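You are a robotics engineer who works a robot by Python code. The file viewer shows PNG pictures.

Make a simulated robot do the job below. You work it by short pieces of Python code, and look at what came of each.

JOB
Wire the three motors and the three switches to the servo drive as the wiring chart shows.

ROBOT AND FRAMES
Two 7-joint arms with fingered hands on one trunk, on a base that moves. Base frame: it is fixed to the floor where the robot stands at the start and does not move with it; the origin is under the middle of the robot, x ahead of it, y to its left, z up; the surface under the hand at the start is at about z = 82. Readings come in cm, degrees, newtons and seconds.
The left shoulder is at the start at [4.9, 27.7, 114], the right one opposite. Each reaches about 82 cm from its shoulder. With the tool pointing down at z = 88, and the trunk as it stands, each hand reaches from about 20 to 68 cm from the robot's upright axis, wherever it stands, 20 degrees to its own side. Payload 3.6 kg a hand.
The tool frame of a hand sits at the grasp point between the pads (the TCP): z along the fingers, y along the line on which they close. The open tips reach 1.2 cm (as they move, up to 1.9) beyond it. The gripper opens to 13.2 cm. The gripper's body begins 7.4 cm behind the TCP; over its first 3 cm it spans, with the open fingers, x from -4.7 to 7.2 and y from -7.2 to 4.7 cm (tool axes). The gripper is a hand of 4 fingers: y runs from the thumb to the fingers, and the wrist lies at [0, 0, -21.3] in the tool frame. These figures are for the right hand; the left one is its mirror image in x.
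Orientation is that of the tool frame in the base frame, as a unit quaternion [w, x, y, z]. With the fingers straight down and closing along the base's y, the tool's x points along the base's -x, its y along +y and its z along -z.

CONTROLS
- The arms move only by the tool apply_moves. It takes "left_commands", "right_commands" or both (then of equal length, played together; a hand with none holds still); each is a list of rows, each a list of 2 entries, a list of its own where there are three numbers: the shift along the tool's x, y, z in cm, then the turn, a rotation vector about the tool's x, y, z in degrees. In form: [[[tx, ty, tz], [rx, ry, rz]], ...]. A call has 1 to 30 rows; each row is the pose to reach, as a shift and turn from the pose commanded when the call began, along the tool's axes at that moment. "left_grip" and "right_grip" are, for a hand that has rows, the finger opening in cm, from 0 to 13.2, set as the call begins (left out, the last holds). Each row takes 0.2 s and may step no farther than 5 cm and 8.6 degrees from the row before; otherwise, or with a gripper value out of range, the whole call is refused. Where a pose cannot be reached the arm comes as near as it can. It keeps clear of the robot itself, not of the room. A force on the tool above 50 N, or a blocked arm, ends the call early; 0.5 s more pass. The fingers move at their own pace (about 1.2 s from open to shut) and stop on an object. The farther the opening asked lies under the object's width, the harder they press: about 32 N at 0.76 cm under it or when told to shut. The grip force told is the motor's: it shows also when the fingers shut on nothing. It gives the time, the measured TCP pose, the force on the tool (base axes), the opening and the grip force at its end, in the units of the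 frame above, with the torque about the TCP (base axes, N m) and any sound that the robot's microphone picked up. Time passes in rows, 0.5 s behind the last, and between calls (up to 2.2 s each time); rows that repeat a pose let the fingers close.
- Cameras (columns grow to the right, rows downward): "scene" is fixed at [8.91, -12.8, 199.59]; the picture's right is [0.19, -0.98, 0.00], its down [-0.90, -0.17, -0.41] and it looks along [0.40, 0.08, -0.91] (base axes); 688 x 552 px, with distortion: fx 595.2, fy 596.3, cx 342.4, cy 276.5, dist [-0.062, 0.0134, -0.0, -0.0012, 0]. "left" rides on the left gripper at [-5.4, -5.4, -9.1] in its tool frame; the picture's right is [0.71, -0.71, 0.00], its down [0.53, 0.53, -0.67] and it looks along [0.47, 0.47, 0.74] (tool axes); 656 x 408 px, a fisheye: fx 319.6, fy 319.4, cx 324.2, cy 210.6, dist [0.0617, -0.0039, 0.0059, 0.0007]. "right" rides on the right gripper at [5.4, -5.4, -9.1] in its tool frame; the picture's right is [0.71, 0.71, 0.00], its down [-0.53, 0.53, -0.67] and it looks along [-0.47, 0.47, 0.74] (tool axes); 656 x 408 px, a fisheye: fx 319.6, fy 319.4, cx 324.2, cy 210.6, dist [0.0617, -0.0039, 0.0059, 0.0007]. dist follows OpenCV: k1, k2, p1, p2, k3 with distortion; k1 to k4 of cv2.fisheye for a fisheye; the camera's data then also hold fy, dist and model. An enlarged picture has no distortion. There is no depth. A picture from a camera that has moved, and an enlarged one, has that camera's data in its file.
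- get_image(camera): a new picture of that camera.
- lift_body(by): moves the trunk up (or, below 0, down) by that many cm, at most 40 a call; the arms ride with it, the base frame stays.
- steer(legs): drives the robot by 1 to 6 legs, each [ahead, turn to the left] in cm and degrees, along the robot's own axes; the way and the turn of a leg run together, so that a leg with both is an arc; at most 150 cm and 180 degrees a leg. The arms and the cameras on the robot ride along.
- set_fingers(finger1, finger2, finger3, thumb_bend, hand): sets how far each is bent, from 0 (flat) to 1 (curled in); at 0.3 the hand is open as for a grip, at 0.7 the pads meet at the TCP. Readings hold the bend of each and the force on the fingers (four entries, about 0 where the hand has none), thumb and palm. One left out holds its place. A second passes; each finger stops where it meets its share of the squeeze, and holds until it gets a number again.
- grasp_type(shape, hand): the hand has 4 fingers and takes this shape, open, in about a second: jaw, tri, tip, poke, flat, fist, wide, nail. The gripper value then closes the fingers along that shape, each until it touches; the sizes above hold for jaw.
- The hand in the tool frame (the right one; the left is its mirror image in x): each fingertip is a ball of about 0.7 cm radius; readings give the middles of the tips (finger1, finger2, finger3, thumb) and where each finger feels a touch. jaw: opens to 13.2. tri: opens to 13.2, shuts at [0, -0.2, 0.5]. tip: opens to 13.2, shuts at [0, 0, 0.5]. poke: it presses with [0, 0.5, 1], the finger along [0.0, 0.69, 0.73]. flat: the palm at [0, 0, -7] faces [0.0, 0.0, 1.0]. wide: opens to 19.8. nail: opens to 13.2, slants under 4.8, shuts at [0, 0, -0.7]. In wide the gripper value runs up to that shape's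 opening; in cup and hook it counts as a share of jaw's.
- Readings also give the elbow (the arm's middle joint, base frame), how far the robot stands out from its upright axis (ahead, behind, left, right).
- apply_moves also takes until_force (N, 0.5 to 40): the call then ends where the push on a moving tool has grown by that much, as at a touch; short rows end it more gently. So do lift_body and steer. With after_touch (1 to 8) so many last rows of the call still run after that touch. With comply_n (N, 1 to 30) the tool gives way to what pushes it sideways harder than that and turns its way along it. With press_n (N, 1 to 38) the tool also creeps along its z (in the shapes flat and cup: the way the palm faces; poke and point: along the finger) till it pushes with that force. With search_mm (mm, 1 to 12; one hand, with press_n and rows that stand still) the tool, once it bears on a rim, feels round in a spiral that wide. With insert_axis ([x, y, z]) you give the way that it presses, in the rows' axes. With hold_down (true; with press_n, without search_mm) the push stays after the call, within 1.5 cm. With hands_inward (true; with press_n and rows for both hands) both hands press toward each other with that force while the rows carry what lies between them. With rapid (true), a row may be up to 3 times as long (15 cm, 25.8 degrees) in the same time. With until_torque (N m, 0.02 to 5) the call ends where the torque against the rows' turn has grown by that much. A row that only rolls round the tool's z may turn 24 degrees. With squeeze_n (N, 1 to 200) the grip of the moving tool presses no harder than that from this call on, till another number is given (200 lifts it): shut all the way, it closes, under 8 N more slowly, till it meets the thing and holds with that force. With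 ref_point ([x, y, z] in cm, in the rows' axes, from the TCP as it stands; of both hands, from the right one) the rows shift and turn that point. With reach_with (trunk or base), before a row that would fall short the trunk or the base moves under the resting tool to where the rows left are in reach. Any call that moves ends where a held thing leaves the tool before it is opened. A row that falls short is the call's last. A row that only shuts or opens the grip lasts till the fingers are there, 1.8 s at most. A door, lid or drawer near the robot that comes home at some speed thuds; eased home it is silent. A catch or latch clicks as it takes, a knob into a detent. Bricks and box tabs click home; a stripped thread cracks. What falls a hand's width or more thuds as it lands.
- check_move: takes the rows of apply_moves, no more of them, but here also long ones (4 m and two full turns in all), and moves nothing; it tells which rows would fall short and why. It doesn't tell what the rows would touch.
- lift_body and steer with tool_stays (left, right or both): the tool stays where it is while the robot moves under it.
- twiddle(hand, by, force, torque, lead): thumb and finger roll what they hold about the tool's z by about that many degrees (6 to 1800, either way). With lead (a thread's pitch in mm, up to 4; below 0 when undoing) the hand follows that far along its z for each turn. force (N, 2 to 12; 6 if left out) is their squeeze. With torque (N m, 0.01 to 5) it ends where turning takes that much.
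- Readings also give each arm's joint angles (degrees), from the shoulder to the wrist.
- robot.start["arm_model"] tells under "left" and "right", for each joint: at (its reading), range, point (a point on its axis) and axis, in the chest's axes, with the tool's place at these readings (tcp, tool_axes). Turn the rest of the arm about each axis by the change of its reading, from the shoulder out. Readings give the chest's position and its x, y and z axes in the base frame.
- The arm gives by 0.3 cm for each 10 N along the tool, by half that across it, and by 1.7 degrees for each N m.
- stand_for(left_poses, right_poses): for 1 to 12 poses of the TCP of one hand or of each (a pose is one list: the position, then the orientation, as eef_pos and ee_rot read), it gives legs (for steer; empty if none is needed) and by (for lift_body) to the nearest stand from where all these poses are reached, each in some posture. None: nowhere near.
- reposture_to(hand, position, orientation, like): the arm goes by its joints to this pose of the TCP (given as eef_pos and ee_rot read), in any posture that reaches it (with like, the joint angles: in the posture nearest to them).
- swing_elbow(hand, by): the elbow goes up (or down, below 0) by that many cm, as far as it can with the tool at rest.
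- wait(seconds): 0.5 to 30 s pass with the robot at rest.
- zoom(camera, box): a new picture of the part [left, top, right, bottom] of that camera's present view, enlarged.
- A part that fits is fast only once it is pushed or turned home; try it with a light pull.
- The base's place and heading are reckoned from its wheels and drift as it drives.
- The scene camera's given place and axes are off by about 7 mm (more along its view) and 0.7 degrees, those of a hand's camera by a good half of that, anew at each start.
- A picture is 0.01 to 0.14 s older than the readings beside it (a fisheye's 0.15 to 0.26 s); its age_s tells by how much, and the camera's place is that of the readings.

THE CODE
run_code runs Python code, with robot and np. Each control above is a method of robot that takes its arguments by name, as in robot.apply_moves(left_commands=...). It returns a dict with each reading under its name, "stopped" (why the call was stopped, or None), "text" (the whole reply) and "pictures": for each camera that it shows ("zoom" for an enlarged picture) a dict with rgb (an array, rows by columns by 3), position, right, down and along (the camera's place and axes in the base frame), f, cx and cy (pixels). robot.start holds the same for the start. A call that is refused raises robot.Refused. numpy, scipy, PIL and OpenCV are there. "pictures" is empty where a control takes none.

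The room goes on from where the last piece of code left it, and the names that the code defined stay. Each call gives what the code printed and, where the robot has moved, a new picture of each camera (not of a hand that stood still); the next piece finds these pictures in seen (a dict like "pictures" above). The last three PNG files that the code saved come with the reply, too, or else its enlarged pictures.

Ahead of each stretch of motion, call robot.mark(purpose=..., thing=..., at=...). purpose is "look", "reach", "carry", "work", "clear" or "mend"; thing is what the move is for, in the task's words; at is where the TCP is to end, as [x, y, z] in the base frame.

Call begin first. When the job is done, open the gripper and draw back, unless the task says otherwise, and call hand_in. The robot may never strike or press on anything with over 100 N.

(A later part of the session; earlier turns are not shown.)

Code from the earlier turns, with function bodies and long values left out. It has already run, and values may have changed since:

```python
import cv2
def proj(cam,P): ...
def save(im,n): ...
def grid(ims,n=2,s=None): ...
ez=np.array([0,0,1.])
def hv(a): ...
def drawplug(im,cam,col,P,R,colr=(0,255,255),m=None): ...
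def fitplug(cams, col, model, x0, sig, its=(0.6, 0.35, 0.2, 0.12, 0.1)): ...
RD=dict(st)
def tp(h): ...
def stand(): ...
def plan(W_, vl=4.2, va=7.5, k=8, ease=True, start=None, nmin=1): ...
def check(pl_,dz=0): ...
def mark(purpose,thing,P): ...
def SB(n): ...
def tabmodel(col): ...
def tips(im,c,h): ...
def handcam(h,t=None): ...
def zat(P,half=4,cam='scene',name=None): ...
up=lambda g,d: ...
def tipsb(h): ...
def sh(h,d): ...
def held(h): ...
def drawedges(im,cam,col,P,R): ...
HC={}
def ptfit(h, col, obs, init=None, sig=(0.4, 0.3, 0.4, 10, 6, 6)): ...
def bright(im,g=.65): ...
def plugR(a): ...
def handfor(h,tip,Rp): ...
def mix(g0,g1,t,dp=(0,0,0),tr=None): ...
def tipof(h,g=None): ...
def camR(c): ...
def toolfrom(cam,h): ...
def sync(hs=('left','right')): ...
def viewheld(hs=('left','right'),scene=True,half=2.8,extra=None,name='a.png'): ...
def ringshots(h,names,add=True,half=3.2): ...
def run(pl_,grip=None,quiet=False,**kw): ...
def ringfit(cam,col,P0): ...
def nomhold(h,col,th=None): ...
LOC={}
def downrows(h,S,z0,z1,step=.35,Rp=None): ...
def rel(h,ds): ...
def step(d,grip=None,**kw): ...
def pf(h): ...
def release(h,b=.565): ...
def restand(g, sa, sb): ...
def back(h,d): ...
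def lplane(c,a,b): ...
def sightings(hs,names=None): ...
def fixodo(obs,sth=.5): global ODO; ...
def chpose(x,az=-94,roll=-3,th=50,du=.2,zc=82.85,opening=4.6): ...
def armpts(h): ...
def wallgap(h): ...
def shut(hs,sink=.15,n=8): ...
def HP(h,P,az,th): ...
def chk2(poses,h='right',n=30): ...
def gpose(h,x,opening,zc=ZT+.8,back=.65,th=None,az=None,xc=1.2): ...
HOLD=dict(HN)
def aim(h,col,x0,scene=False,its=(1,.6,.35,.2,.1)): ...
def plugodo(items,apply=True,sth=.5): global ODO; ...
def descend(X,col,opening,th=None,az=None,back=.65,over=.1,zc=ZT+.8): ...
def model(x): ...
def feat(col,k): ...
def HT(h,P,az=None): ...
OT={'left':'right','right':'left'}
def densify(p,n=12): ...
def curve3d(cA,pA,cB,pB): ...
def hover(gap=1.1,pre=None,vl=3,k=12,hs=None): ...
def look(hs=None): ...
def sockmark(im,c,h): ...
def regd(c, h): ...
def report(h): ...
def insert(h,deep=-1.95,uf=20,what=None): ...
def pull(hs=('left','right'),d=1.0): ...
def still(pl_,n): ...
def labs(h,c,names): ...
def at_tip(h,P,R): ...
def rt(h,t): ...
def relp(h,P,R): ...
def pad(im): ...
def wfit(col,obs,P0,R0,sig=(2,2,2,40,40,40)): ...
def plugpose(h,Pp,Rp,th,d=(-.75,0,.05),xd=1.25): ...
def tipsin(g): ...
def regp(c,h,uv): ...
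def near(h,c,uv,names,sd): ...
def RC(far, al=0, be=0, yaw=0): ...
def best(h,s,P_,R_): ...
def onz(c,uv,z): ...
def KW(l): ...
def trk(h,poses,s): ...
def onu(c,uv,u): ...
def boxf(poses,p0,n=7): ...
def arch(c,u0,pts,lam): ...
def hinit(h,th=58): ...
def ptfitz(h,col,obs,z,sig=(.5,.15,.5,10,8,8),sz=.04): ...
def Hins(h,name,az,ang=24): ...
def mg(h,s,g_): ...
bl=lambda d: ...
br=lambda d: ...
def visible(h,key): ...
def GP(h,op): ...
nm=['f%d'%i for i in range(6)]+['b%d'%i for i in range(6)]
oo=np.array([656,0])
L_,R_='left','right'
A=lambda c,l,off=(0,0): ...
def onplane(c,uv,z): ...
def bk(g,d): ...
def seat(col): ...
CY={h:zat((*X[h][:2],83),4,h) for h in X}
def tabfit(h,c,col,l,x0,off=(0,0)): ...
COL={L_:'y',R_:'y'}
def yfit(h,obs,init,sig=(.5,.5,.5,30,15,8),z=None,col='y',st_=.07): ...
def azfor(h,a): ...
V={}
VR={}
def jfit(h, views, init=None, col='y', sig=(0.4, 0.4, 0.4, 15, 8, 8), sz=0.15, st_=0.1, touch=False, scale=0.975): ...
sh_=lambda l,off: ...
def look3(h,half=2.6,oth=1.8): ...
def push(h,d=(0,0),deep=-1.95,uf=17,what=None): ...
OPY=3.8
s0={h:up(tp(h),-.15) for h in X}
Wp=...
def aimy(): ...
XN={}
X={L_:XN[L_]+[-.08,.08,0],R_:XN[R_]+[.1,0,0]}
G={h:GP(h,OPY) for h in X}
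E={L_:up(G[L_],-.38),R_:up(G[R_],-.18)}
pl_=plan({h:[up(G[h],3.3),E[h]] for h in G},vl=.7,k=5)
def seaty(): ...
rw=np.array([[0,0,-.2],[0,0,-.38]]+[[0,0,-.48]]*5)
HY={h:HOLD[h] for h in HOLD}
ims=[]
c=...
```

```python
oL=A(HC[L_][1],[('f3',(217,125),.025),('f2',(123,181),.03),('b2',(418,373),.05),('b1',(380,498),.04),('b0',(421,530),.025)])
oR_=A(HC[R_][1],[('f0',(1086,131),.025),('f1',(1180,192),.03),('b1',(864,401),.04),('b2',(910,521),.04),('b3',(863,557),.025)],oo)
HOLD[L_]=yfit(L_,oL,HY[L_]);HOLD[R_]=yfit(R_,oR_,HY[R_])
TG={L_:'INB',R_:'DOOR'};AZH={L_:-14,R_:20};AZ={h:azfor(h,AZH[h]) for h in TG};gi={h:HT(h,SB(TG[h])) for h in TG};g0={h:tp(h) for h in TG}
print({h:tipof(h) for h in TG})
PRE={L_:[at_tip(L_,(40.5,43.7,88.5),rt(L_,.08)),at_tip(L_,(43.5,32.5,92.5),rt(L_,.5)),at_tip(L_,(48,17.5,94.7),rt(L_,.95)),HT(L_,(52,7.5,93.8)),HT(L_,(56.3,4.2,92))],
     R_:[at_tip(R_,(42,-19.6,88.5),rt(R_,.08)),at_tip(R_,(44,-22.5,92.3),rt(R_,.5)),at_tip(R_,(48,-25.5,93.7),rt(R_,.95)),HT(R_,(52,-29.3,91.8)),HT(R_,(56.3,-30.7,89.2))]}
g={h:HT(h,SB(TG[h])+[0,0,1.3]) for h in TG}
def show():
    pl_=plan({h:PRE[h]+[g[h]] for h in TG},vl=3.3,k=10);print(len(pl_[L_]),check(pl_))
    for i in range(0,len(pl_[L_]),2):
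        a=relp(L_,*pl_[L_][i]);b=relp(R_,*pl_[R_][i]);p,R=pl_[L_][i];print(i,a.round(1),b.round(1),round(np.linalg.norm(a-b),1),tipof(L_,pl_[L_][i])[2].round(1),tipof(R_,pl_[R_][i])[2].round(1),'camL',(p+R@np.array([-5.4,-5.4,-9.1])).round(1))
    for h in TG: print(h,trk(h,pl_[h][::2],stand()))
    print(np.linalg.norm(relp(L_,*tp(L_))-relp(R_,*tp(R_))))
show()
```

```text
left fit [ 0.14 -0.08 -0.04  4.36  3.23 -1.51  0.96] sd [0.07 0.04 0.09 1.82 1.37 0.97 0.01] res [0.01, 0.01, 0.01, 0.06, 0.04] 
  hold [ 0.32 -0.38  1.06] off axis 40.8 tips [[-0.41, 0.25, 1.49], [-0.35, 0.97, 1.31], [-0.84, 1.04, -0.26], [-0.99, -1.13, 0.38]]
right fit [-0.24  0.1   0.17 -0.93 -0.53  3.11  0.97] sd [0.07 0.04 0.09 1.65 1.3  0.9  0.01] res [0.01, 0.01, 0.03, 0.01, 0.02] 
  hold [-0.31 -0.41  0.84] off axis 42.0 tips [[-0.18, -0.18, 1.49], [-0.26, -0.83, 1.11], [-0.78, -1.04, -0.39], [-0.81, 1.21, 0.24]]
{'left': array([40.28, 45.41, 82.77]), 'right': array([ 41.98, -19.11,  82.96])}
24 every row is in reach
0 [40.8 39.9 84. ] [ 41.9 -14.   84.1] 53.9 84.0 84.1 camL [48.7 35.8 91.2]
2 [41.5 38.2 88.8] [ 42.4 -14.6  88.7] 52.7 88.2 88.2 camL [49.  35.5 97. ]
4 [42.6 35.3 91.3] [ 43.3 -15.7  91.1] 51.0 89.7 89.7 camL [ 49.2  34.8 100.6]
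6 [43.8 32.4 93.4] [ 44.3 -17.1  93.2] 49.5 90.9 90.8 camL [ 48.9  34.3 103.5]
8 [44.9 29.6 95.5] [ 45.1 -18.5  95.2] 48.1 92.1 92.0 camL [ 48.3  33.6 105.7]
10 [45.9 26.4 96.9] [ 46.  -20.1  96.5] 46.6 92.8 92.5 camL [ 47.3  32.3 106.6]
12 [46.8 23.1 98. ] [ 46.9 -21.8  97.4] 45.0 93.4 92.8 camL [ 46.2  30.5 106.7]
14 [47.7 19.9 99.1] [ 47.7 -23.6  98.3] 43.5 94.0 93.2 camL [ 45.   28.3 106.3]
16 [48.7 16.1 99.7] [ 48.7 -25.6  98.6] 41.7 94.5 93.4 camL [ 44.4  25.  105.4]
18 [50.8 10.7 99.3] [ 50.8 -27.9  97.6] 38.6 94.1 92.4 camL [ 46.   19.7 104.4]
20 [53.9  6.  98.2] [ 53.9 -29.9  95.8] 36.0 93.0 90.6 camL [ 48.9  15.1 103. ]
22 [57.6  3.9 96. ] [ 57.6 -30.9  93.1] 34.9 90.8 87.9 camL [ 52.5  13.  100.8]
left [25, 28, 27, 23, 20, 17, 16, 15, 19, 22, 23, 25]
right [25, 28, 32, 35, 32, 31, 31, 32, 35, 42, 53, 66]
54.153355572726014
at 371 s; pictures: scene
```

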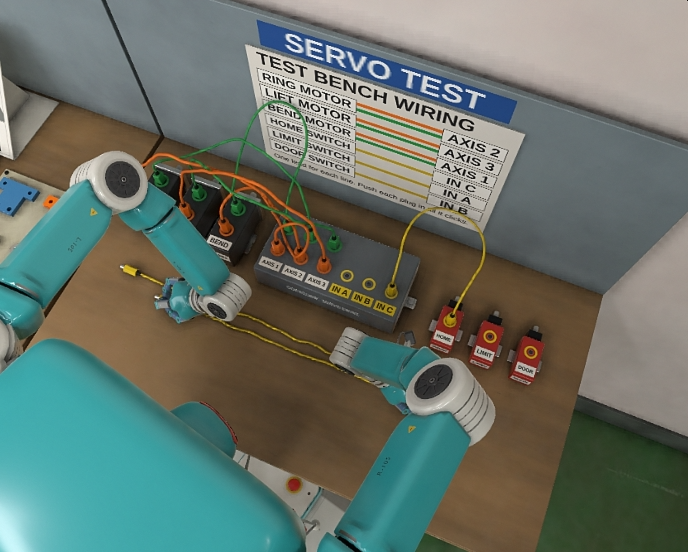

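```python
mark('carry','yellow lead to IN B and DOOR switch',g[L_][0])
pl_=plan({h:PRE[h]+[g[h]] for h in TG},vl=3.3,k=10);r=run(pl_)
def views3(oth={'left':1.8,'right':1.8}):
    for h in TG:
        LOC[h]=SB(TG[h]);Pp,Rp=held(h);V[h]=[zat(Pp+Rp[:,0]*.4,2.6,h),zat(Pp+Rp[:,0]*oth[h],3.5,OT[h]),zat(Pp+Rp[:,0]*.3,2.2)]
        save(grid([pad(bright(c['rgb'])) for c in V[h]],3),h[0]+'.png')
        for c in V[h]: print(h,labs(h,c,nm+['tip','rel']),proj(c,LOC[h])[0].round())
        VR[h]=[zat(LOC[h],2.2,h),zat(LOC[h],2.2,OT[h]),V[h][2]];RP[h]=[]
        for c in VR[h]:
            f=ringfit(c,'y',LOC[h]);print('   ring',f,None if f is None else f[0]-LOC[h]);RP[h].append(None if f is None else f[0])
RP={};views3()
```

```text
left_touch [None, None, [1.2, -0.22, 0.31], [0.3, -1.48, 0.35]]
right_touch [None, None, [-1.36, -0.23, 0.29], [-0.35, -1.43, 0.58]]
left t 376.4 tcp [57.42  3.79 93.35] F [ 0.46 -0.72  0.  ] w 2.57 ff [0.0, 0.1, 24.4, 0.0, 23.4, 0.0] q [87, 15, -96, 82, -135, 68, 146] err [ 0.31 -0.19 -0.09] [-0.17  0.28  0.16]
right t 376.4 tcp [ 57.38 -31.29  90.04] F [ 0.71  0.97 -0.4 ] w 2.61 ff [0.1, 0.0, 8.4, 0.1, 8.5, 0.0] q [63, 64, -87, 73, -67, 21, 19] err [ 0.05 -0.11 -0.25] [0.13 0.16 0.18]
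left {'f0': [214, 377], 'f1': [160, 335], 'f2': [187, 236], 'f3': [270, 186], 'f4': [318, 236], 'f5': [289, 328], 'b0': [456, 551], 'b1': [410, 514], 'b2': [450, 406], 'b3': [537, 344], 'b4': [576, 392], 'b5': [535, 491], 'tip': [156, 229], 'rel': [597, 518]} [ 49. 177.]
left {'f0': [355, 347], 'f1': [368, 374], 'f2': [346, 356], 'f3': [311, 311], 'f4': [298, 284], 'f5': [319, 301], 'b0': [191, 501], 'b1': [207, 527], 'b2': [187, 505], 'b3': [152, 458], 'b4': [135, 432], 'b5': [155, 453], 'tip': [393, 272], 'rel': [114, 532]} [463. 233.]
left {'f0': [363, 332], 'f1': [325, 333], 'f2': [303, 304], 'f3': [321, 272], 'f4': [359, 271], 'f5': [380, 300], 'b0': [369, 277], 'b1': [330, 279], 'b2': [308, 248], 'b3': [326, 217], 'b4': [365, 215], 'b5': [387, 245], 'tip': [340, 323], 'rel': [349, 228]} [325. 352.]
   ring (array([58.02,  3.7 , 88.96]), np.float64(1.2709434425586938), 59) [-0.14 -0.07  0.  ]
   ring (array([57.89,  3.17, 88.96]), np.float64(1.0569496315106521), 19) [-0.27 -0.61  0.  ]
   ring None None
right {'f0': [391, 183], 'f1': [472, 234], 'f2': [499, 332], 'f3': [446, 370], 'f4': [373, 320], 'f5': [345, 230], 'b0': [118, 346], 'b1': [203, 411], 'b2': [243, 517], 'b3': [199, 549], 'b4': [123, 486], 'b5': [82, 389], 'tip': [506, 223], 'rel': [56, 519]} [573. 187.]
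right {'f0': [369, 316], 'f1': [334, 356], 'f2': [305, 371], 'f3': [311, 344], 'f4': [347, 303], 'f5': [376, 290], 'b0': [496, 452], 'b1': [460, 494], 'b2': [432, 512], 'b3': [440, 486], 'b4': [477, 443], 'b5': [505, 427], 'tip': [292, 278], 'rel': [513, 518]} [249. 233.]
right {'f0': [364, 284], 'f1': [362, 320], 'f2': [327, 332], 'f3': [294, 308], 'f4': [297, 271], 'f5': [331, 260], 'b0': [405, 243], 'b1': [402, 280], 'b2': [367, 293], 'b3': [333, 268], 'b4': [336, 231], 'b5': [371, 218], 'tip': [314, 311], 'rel': [383, 242]} [296. 325.]
   ring (array([ 58.07, -30.95,  86.  ]), np.float64(1.283778781604601), 51) [-0.18 -0.02  0.  ]
   ring (array([ 58.1 , -30.27,  86.  ]), np.float64(1.2512576853295594), 72) [-0.15  0.66  0.  ]
   ring (array([ 58.25, -30.93,  86.  ]), np.float64(1.2896901090509465), 21) [0.01 0.   0.  ]
at 377 s; pictures: scene, right, left, l.png, r.png
```

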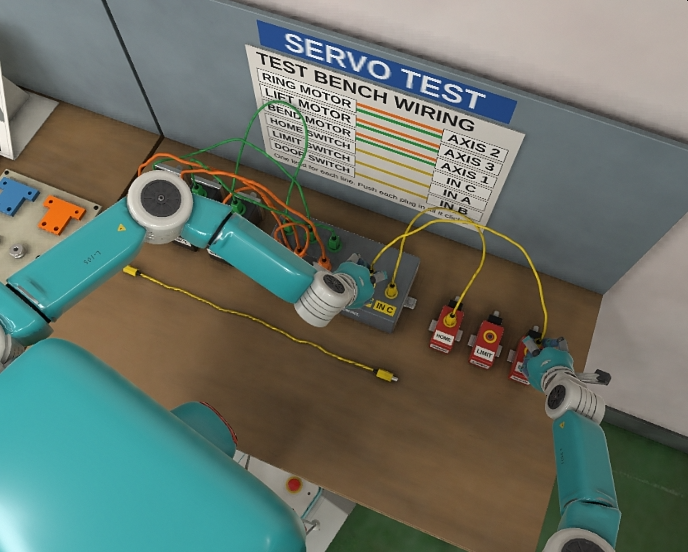

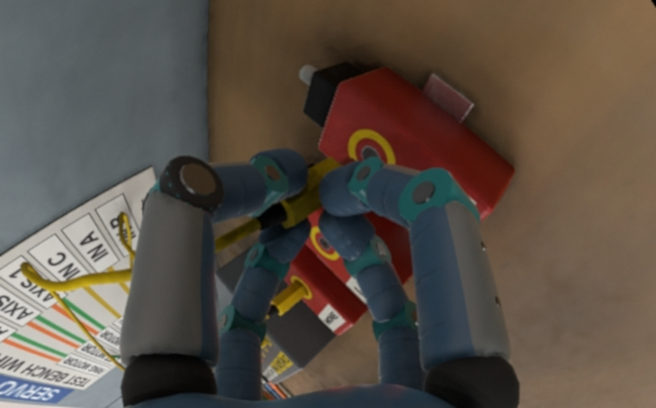

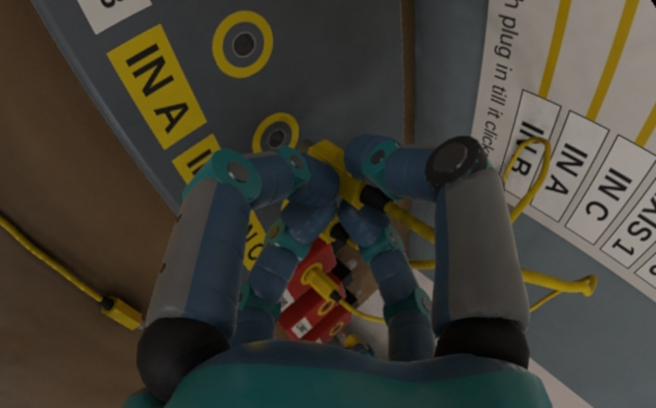

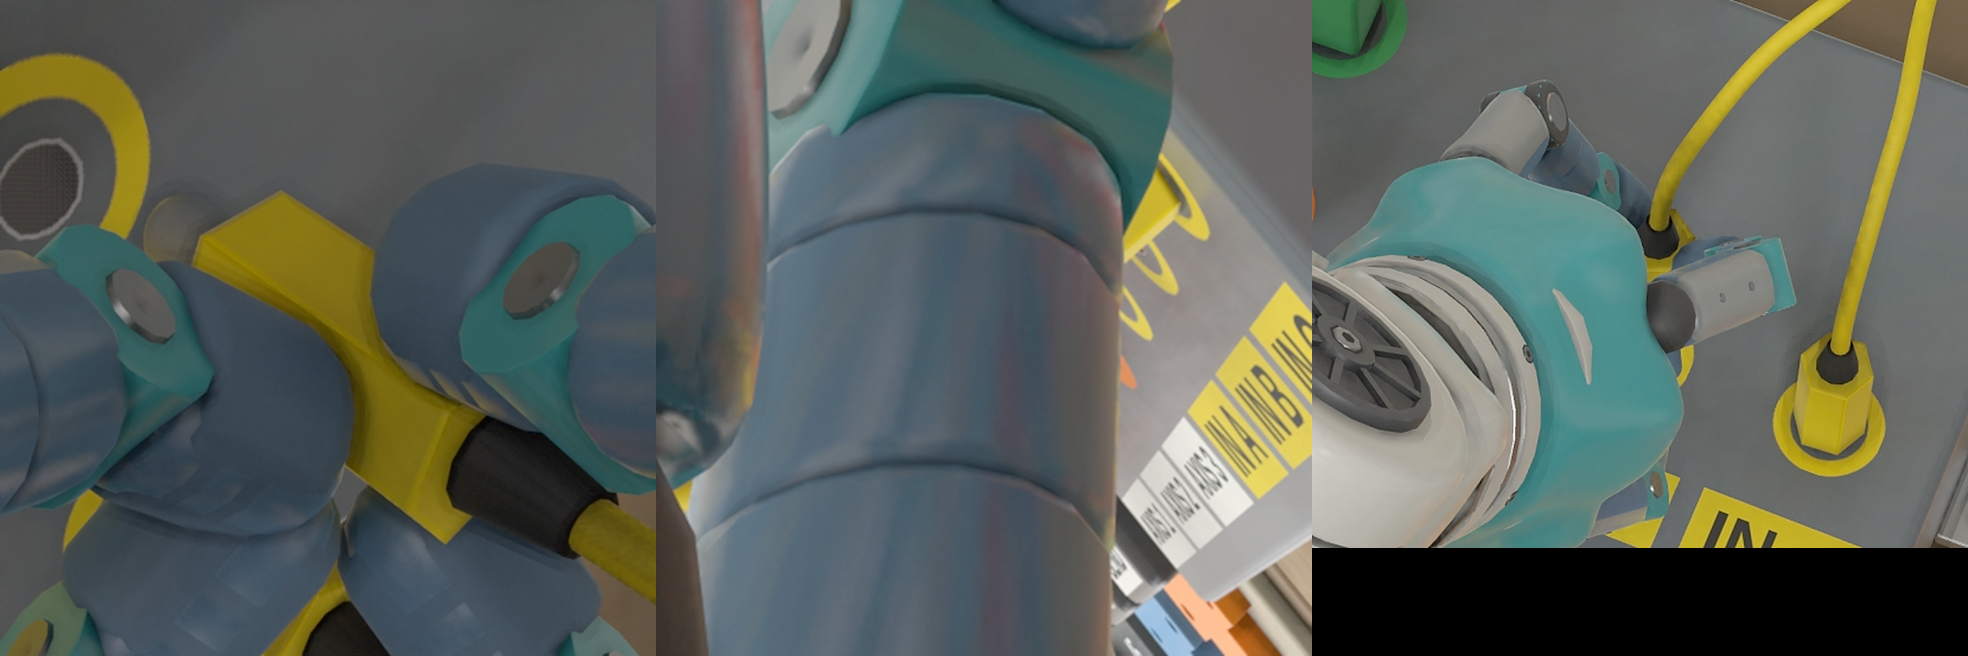

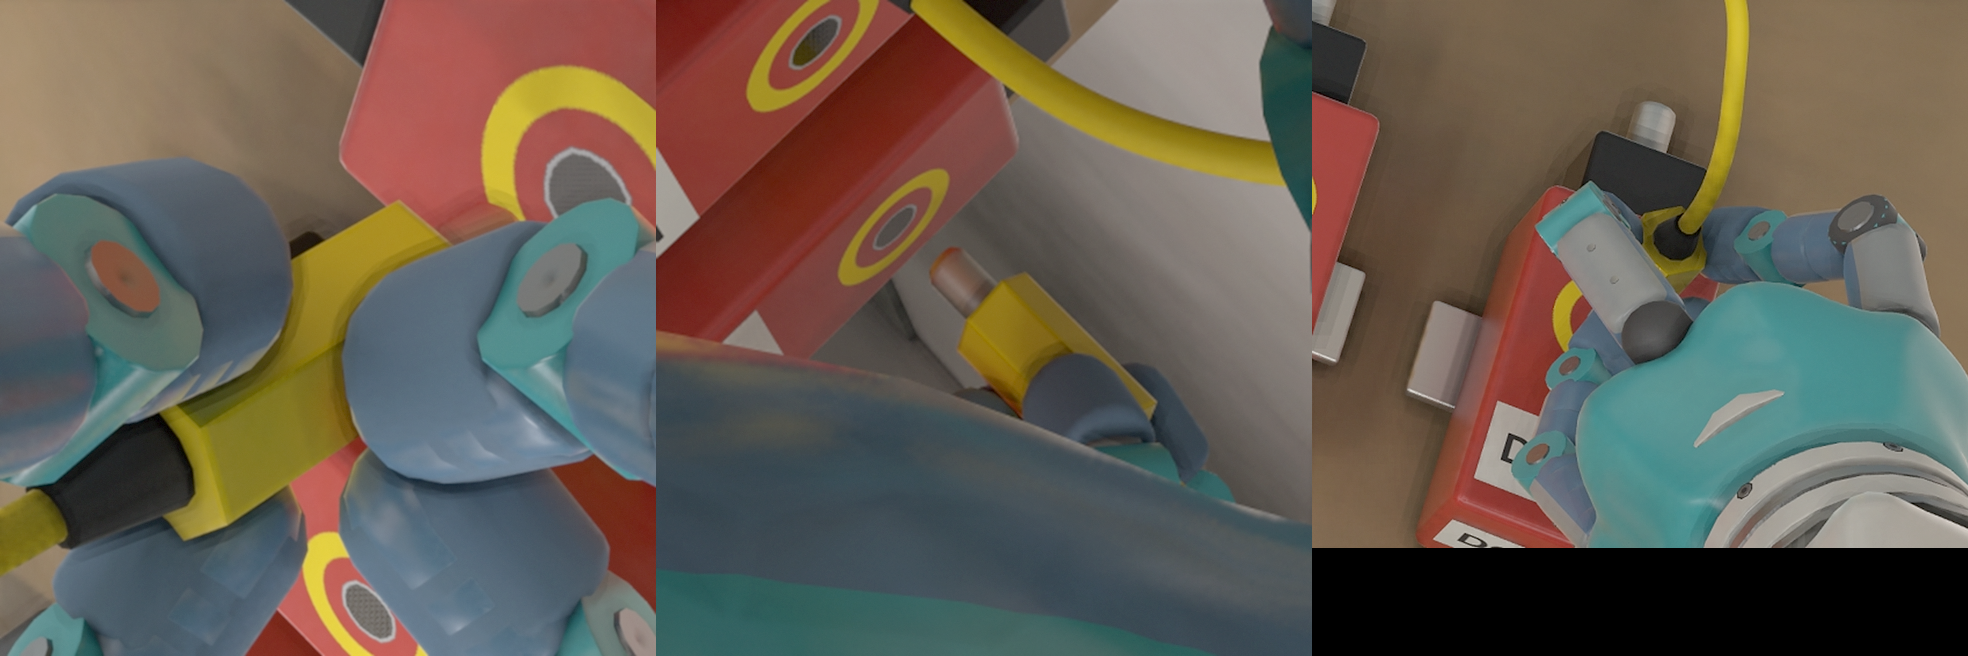

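```python
vL=[(V[L_][0],onplane(V[L_][0],(40,190),88.96),.02,[('f3',(281,190),.025),('f2',(199,237),.03),('b2',(450,413),.05),('b1',(408,510),.04),('b0',(446,544),.025)]),
    (V[L_][2],SB('INB'),.04,sh_([('b4',(1676,207),.06),('b5',(1691,237),.06),('rel',(1661,224),.06)],1312))]
print(vL[0][1],RP[L_][0]);vL[0]=(vL[0][0],(vL[0][1]+RP[L_][0])/2,*vL[0][2:])
vR=[(V[R_][0],RP[R_][0],.025,[('f0',(401,201),.025),('b1',(189,430),.04),('b2',(224,524),.04),('b3',(184,540),.025)]),
    (V[R_][1],onplane(V[R_][1],(894-656,227),86),.04,sh_([('f5',(1027,273),.04),('f4',(1000,280),.04),('f3',(968,320),.04),('f2',(958,345),.04),('tip',(943,264),.06),('b5',(1156,402),.05)],656)),
    (V[R_][2],RP[R_][2],.04,sh_([('b5',(1681,206),.06),('b4',(1644,217),.06),('b2',(1677,282),.07),('b1',(1704,266),.07),('rel',(1690,224),.06)],1312))]
JL=jfit(L_,vL);JR=jfit(R_,vR,sig=(.4,.4,.4,15,10,10))
HOLD[L_],LOC[L_]=JL;HOLD[R_],LOC[R_]=JR
ims=[]
for h in TG:
    for c in V[h]:
        im=drawedges(bright(c['rgb']),c,'y',*held(h));sockmark(im,c,h);ims.append(pad(im))
save(grid(ims,3),'a.png')
```

```text
[58.03  3.7  88.96] [58.02  3.7  88.96]
left x [-0.01 -0.01 -0.01  0.5   0.26 -1.65  0.96] ring [-0.1  -0.13 -0.08] shifts [0.12 0.14 0.11] 
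  res [[0.01, 0.01, 0.04, 0.01, 0.03, 'ring 0.01'], [0.07, 0.09, 0.05, 'ring 0.03']] 
  tip-ring [ 0.47 -0.01  1.3 ] sd [0.07 0.1  0.07] axis [ 0.02  0.02 -1.  ] off axis 40.0 tips [[-0.42, 0.26, 1.5], [-0.37, 0.98, 1.31], [-0.86, 1.03, -0.26], [-0.95, -1.15, 0.4]]
right x [-0.   -0.07 -0.1   6.42 -2.34 -1.05  0.97] ring [-0.21 -0.06  0.05] shifts [ 0.17  0.06 -0.27  0.15  0.06  0.08] 
  res [[0.03, 0.08, 0.03, 0.02, 'ring 0.01'], [0.03, 0.02, 0.03, 0.1, 0.02, 0.07, 'ring 0.04'], [0.03, 0.06, 0.19, 0.07, 0.05, 'ring 0.02']] 
  tip-ring [0.16 0.05 1.  ] sd [0.03 0.06 0.03] axis [-0.05 -0.01 -1.  ] off axis 44.6 tips [[0.16, 0.17, 1.55], [-0.0, -0.84, 1.32], [-0.8, -1.07, -0.44], [-0.82, 1.29, 0.23]]
at 377 s; pictures: a.png
```

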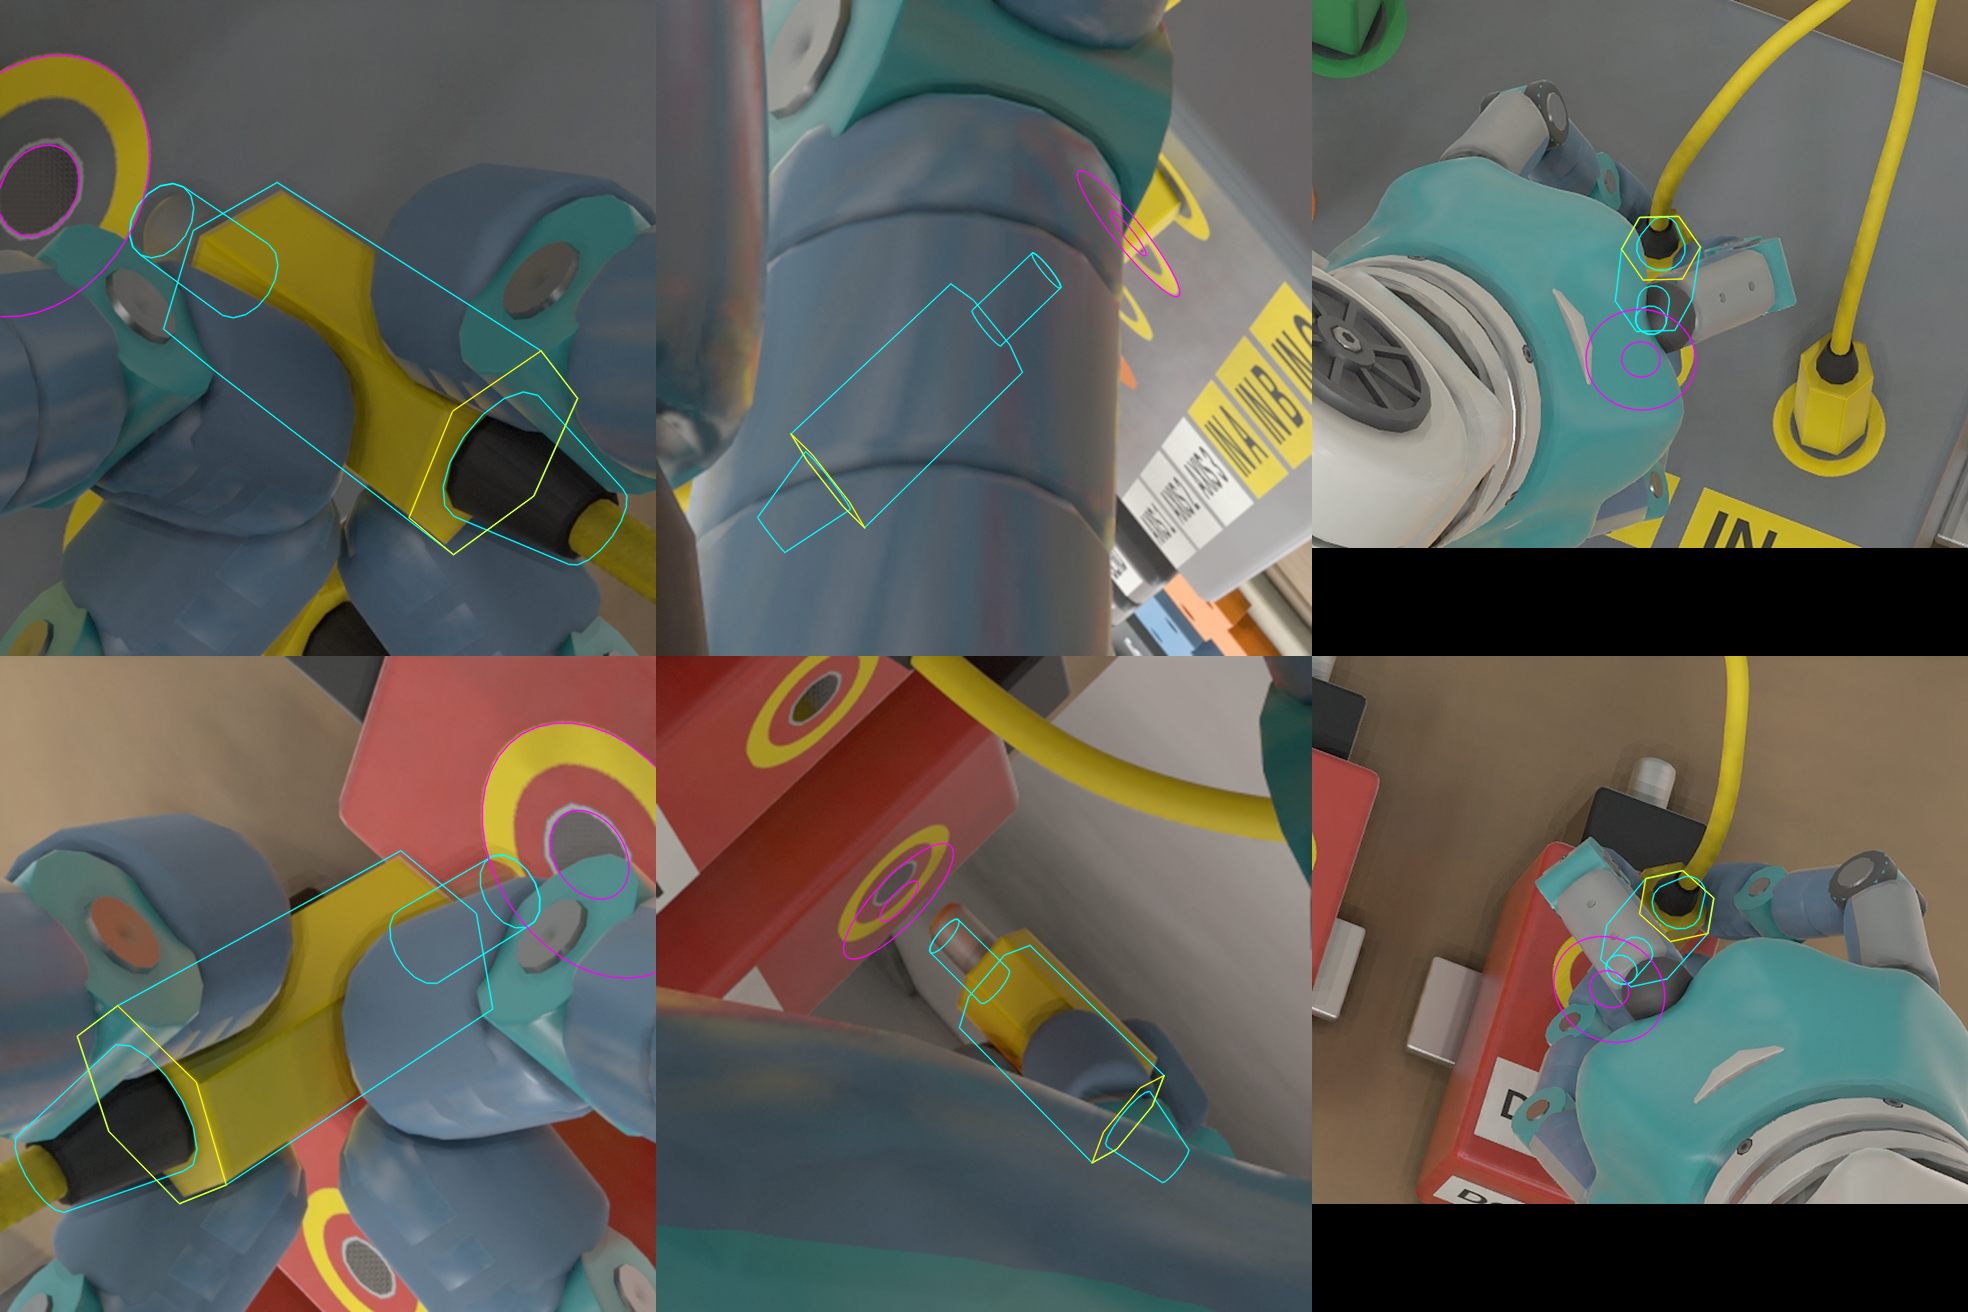

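```python
AZ={h:azfor(h,AZH[h]) for h in TG}
pl_={h:downrows(h,LOC[h],.75,.75,Rp=plugR(AZ[h]))[:1]+downrows(h,LOC[h],.45,.3,Rp=plugR(AZ[h])) for h in TG}
r=run(pl_)
save(grid(look3(L_)+look3(R_),3),'a.png')
for h in TG:
    f=ringfit(zat(LOC[h],2.2,h),'y',LOC[h]);print(h,f,f and f[0]-LOC[h])
```

```text
left_touch [None, None, [1.29, -0.16, 0.29], [0.28, -1.51, 0.39]]
right_touch [None, None, [-1.37, -0.2, 0.26], [-0.32, -1.46, 0.48]]
left t 378.1 tcp [57.19  3.98 92.58] F [-0.52  0.5   0.1 ] w 2.57 ff [0.0, 0.1, 24.4, 0.0, 23.5, 0.0] q [86, 15, -96, 82, -136, 68, 148] err [0.19 0.15 0.22] [ 0.15 -0.18 -0.23]
right t 378.1 tcp [ 57.05 -31.31  89.49] F [-0.11 -0.43 -0.2 ] w 2.65 ff [0.0, 0.0, 9.4, 0.0, 9.4, 0.0] q [60, 64, -84, 74, -66, 18, 16] err [-0.03  0.06  0.19] [ 0.17 -0.19 -0.07]
left tip-ring [0.2  0.16 0.52] axis [ 0.  0. -1.] [-0.56 -0.83 -0.  ]
right tip-ring [-0.02  0.07  0.5 ] axis [ 0.  0. -1.] [ 0.58 -0.81 -0.  ]
left (array([58.3 ,  3.51, 88.88]), np.float64(1.2970326948148252), 47) [ 0.25 -0.13  0.  ]
right (array([ 58.05, -30.82,  86.06]), np.float64(1.2950471371637668), 44) [0.01 0.16 0.  ]
at 378 s; pictures: scene, right, left, a.png
```

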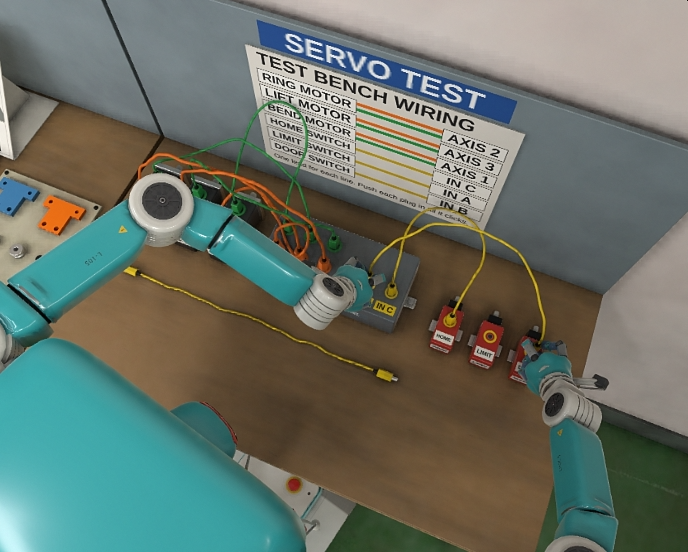

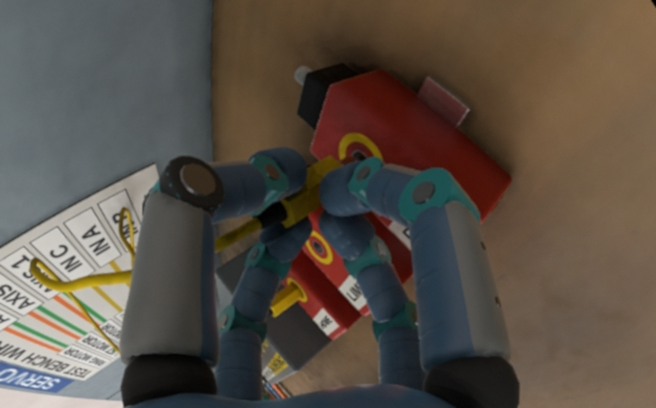

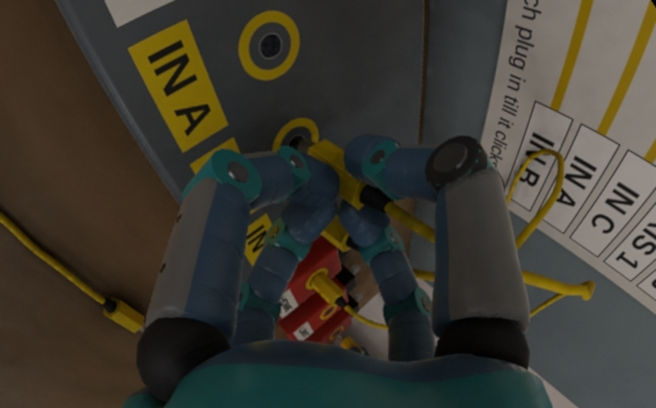

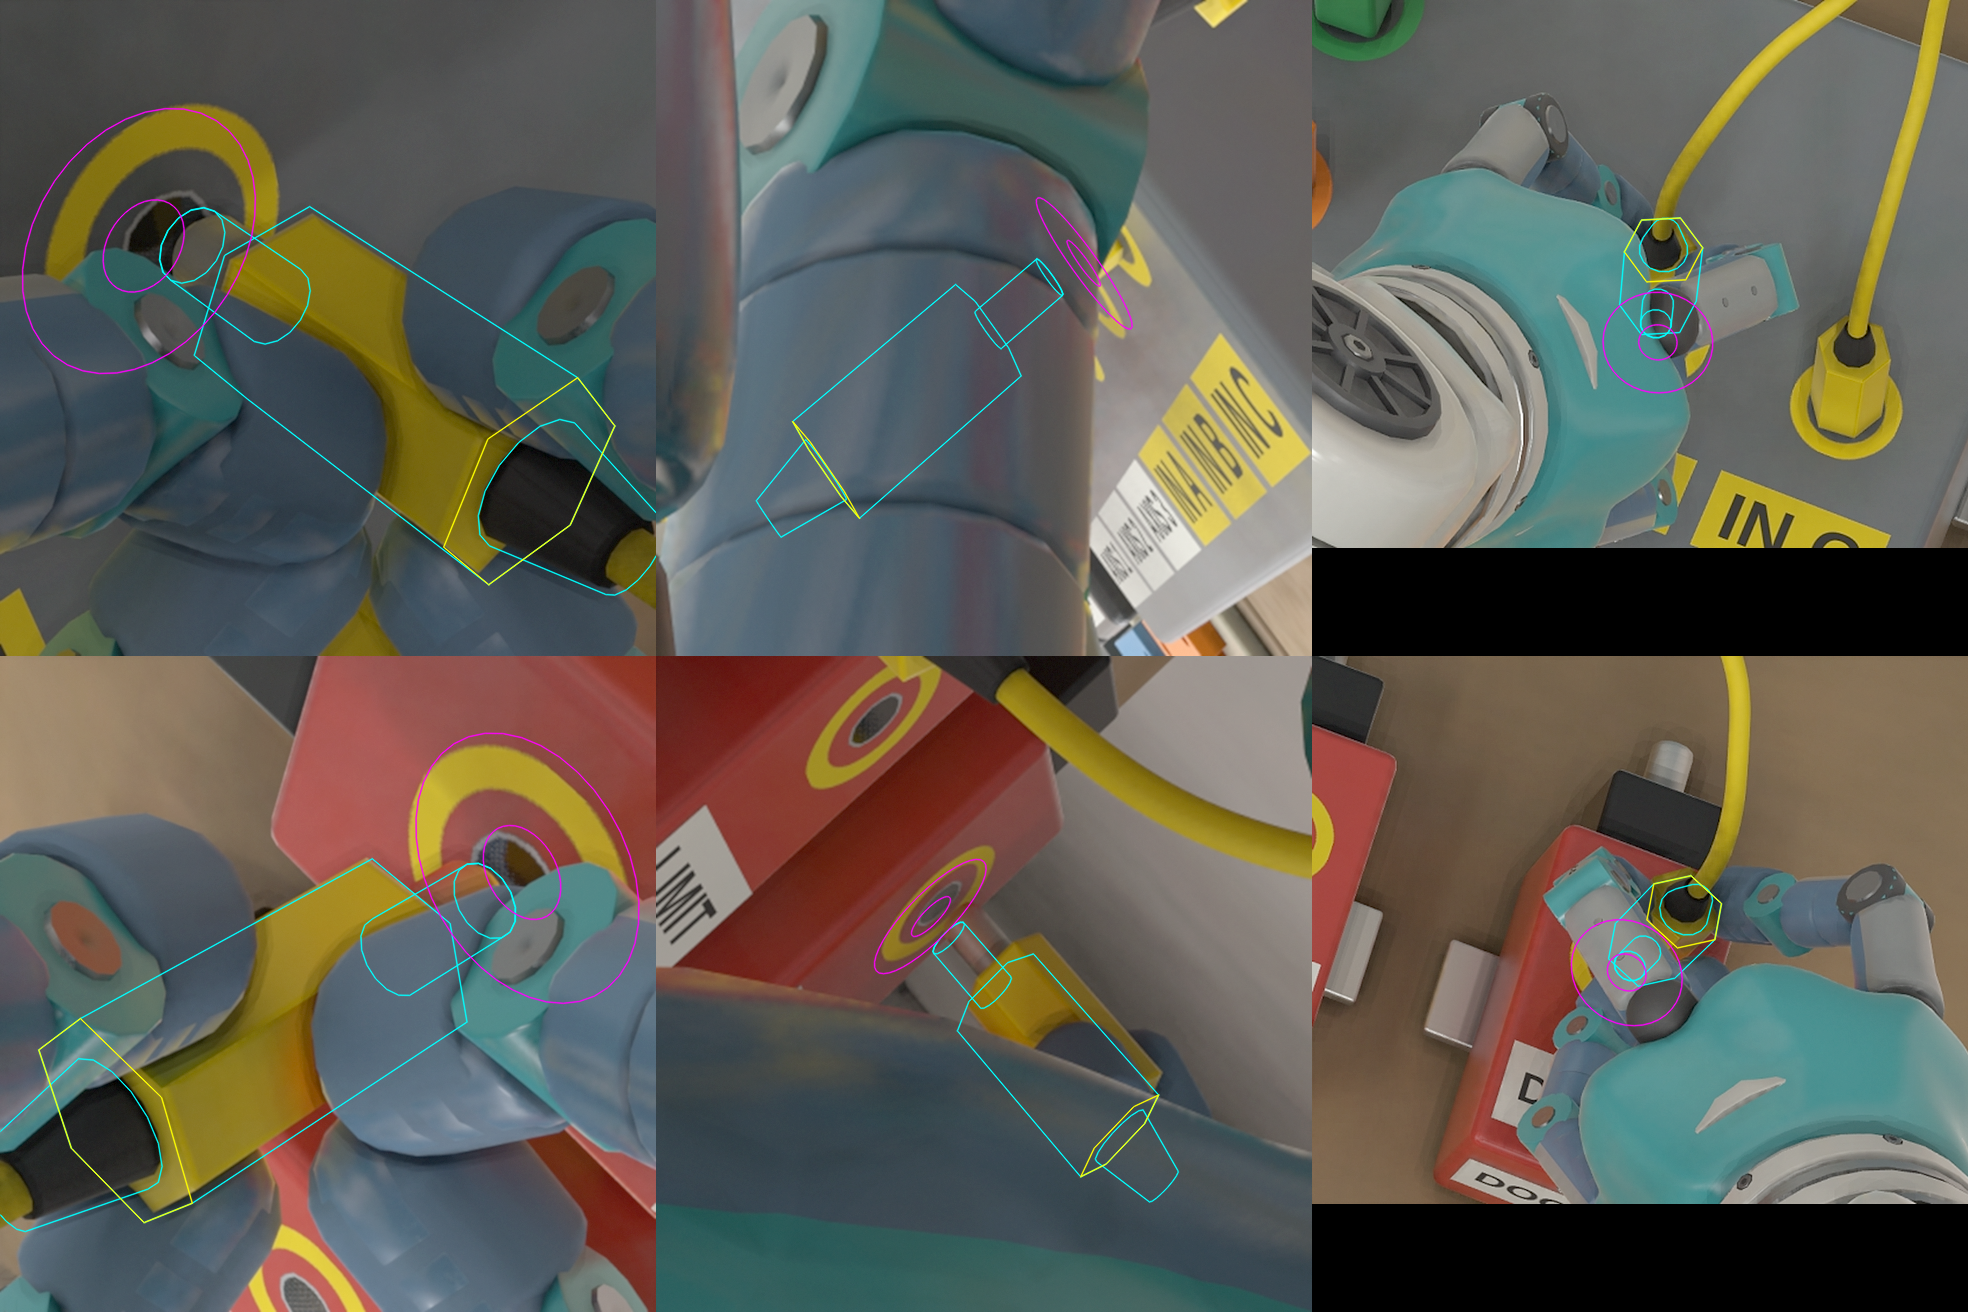

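```python
def crop(c,uv,r=80,s=4):
    im=bright(c['rgb']);x0,y0=int(uv[0]-r),int(uv[1]-r);o_=cv2.resize(im[y0:y0+2*r,x0:x0+2*r],None,fx=s,fy=s,interpolation=cv2.INTER_CUBIC)
    for k in range(0,2*r,20):
        cv2.putText(o_,str(x0+k),(k*s,12),0,.4,(255,255,255),1);cv2.putText(o_,str(y0+k),(0,k*s+4),0,.4,(255,255,255),1);cv2.line(o_,(k*s,0),(k*s,5),(255,255,255),1)
    return o_,(x0,y0,s)
ims=[];CO=[]
for c,uv in[(vL[1][0],(350,245)),(V[L_][2],(350,245)),(V[R_][1],(330,290))]:
    im,o_=crop(c,uv);ims.append(im);CO.append(o_)
save(grid(ims,3),'a.png');print(CO)
```

```text
[(270, 165, 4), (270, 165, 4), (250, 210, 4)]
at 378 s; pictures: a.png
```

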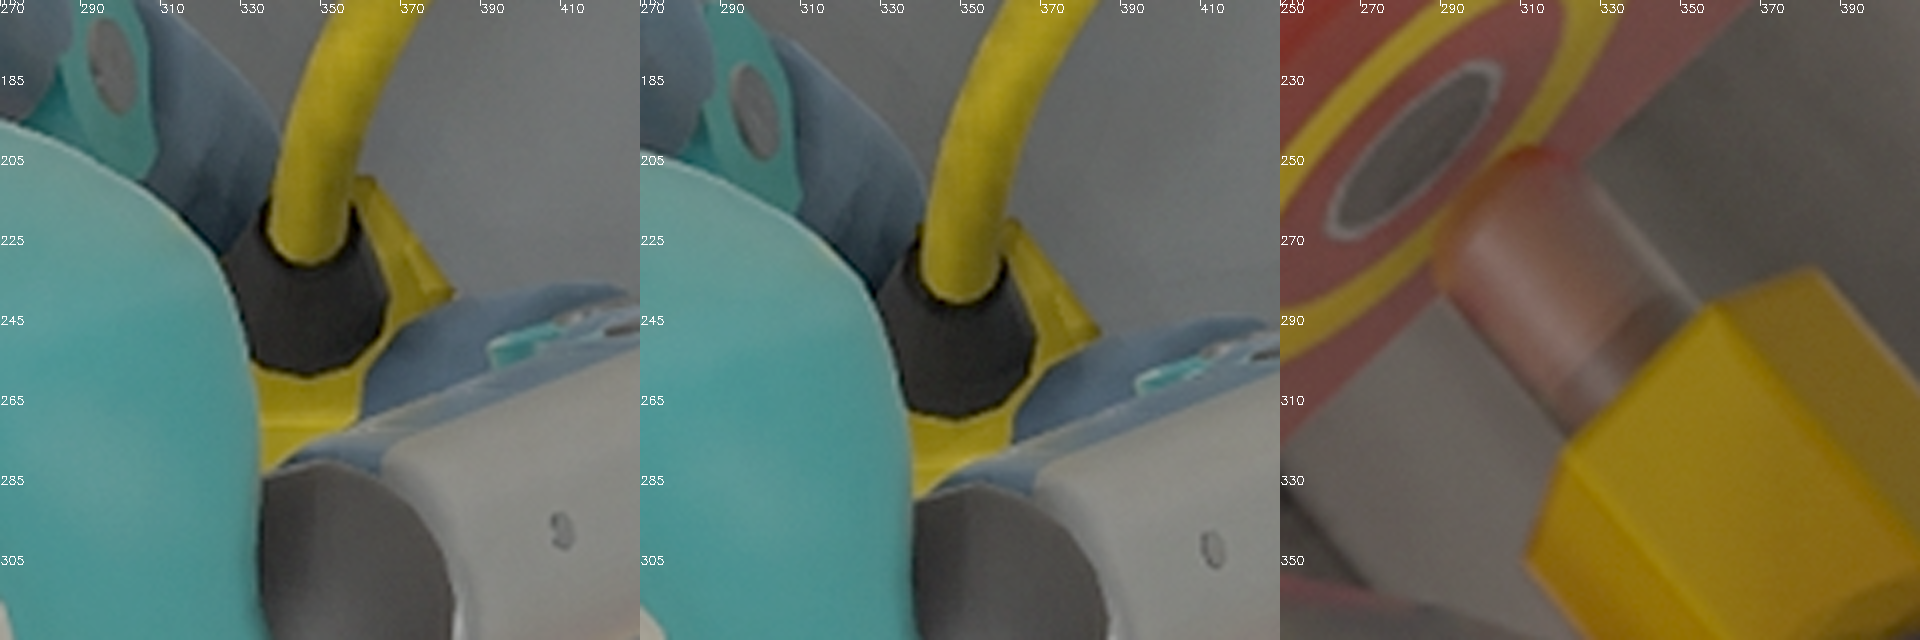

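```python
def own(h,names,sc_=.965):
    Pp,Rp=held(h);return [(k,proj(V[h][0],Pp+Rp@feat('y',k)*sc_)[0],.03) for k in names]
rL=ringfit(zat(LOC[L_],2.2,L_),'y',LOC[L_])[0];rR=ringfit(zat(LOC[R_],2.2,R_),'y',LOC[R_])[0]
vL2=[(V[L_][0],rL,.025,own(L_,['f3','f2','b2','b1','b0'])),(V[L_][2],SB('INB'),.03,[('rel',(350,232),.04),('relb',(348.8,250.5),.04),('b4',(361,220),.07),('b5',(379,249),.07)])]
vR2=[(V[R_][0],rR,.025,own(R_,['f0','b1','b2','b3'],.97)),(V[R_][1],onplane(V[R_][1],(283.5,247.5),86),.02,[('tip',(303,263.8),.04),('f4',(358,286),.03),('f3',(322.5,322),.03),('f5',(383.8,277),.03),('f2',(311.8,350),.04)]),
     (V[R_][2],SB('DOOR'),.04,[('relb',(372,250),.07)])]
JL2=jfit(L_,vL2,sz=.25);JR2=jfit(R_,vR2,sz=.25)
for h,J in((L_,JL2),(R_,JR2)):
    cmd=pl_[h][-1];print(h,'reading-commanded',tp(h)[0]-cmd[0])
```

```text
left x [-0.   -0.   -0.   -0.3  -0.14  0.01  0.97] ring [ 0.02 -0.09  0.11] shifts [-0.06  0.08 -0.  ] 
  res [[0.01, 0.0, 0.0, 0.01, 0.01, 'ring 0.01'], [0.03, 0.04, 0.05, 0.13, 'ring 0.01']] 
  tip-ring [0.08 0.12 0.33] sd [0.06 0.08 0.06] axis [ 0.  0. -1.] off axis 40.1 tips [[-0.41, 0.26, 1.5], [-0.37, 0.98, 1.32], [-0.86, 1.03, -0.25], [-0.95, -1.14, 0.39]]
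right x [-0.02  0.02  0.02  0.27  0.31  0.03  0.97] ring [-0.28 -0.06  0.23] shifts [ 0.34 -0.   -0.23  0.15  0.1   0.04] 
  res [[0.01, 0.01, 0.0, 0.01, 'ring 0.01'], [0.03, 0.02, 0.02, 0.01, 0.03, 'ring 0.01'], [0.05, 'ring 0.02']] 
  tip-ring [0.06 0.06 0.34] sd [0.03 0.06 0.03] axis [ 0.01  0.01 -1.  ] off axis 44.3 tips [[0.17, 0.16, 1.53], [0.01, -0.85, 1.3], [-0.83, -1.07, -0.27], [-0.78, 1.27, 0.12]]
left reading-commanded [0.19 0.15 0.22]
right reading-commanded [-0.03  0.06  0.19]
at 378 s; pictures: 1157_zoom.png, 1158_zoom.png
```

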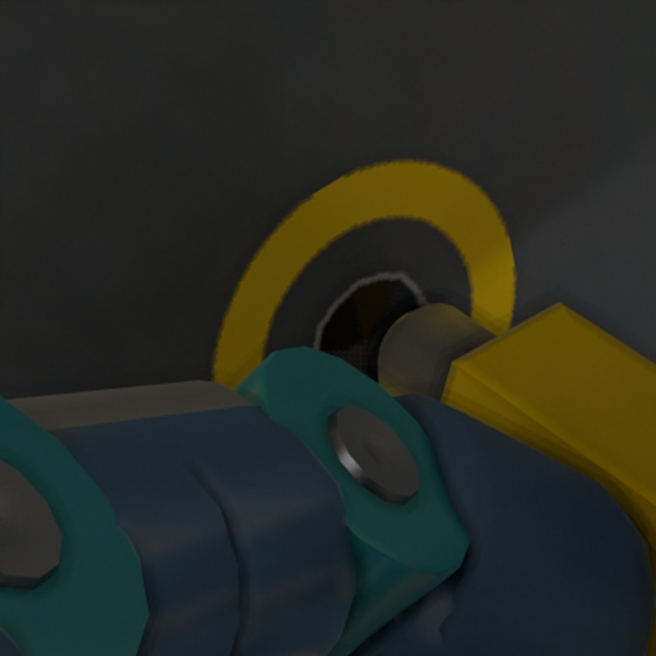

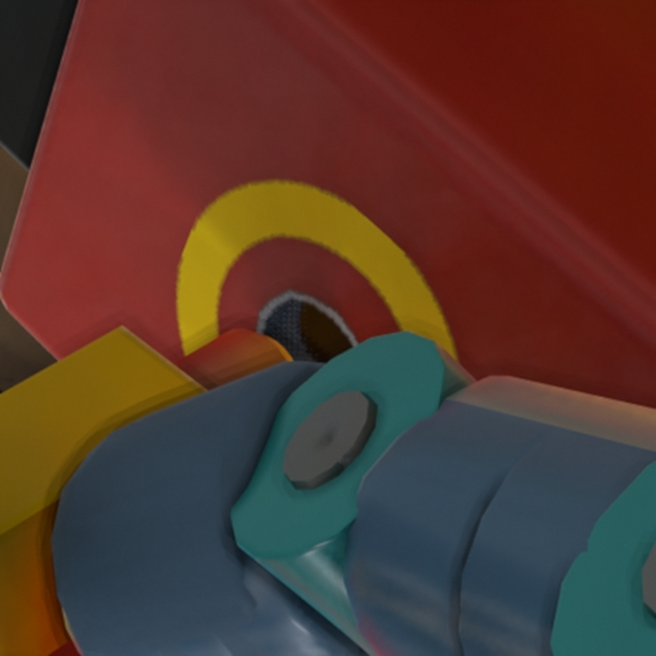

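```python
def push2(h,J,what,total=2.55,uf=18,k=.85):
    HOLD[h],LOC[h]=J;d=(tipof(h)-LOC[h]);n=7
    rw=[[-k*d[0],-k*d[1],-z] for z in np.linspace(.08,d[2]+total-.33,n)]
    mark('work',what,tp(h)[0]+rw[-1]);r=step({h:rw},until_force=uf);print(h,'depth',tipof(h)-LOC[h],'HEARD',r.get('heard'));return r.get('heard')
hd=push2(L_,JL2,'yellow plug into IN B')
if hd: hd2=push2(R_,JR2,'yellow plug into DOOR switch')
save(grid(look3(L_)+look3(R_),3),'a.png')
```

```text
heard snap
left t 380.0 tcp [56.94  3.93 90.59] F [-1.02  2.85 14.3 ] w 2.64 ff [0.0, 0.1, 22.9, 0.1, 22.3, 0.0]
left depth [-0.14  0.06 -1.66] HEARD snap
STOPPED stopped in row 7 (right hand): the force on the tool changed by as much as was asked; the commanded pose now lies on the row's line, as far along as the tool got
right t 382.1 tcp [ 57.16 -31.48  88.29] F [ 1.01 -0.91  4.4 ] w 2.72 ff [0.1, 0.1, 19.8, 0.0, 17.2, 0.0]
right depth [ 0.21 -0.12 -0.85] HEARD None
left tip-ring [-0.09 -0.02 -1.28] axis [ 0.02 -0.   -1.  ] [-0.55 -0.83 -0.01]
right tip-ring [ 0.21 -0.12 -0.85] axis [ 0.02  0.   -1.  ] [ 0.57 -0.82  0.01]
at 382 s; pictures: scene, right, left, a.png
```

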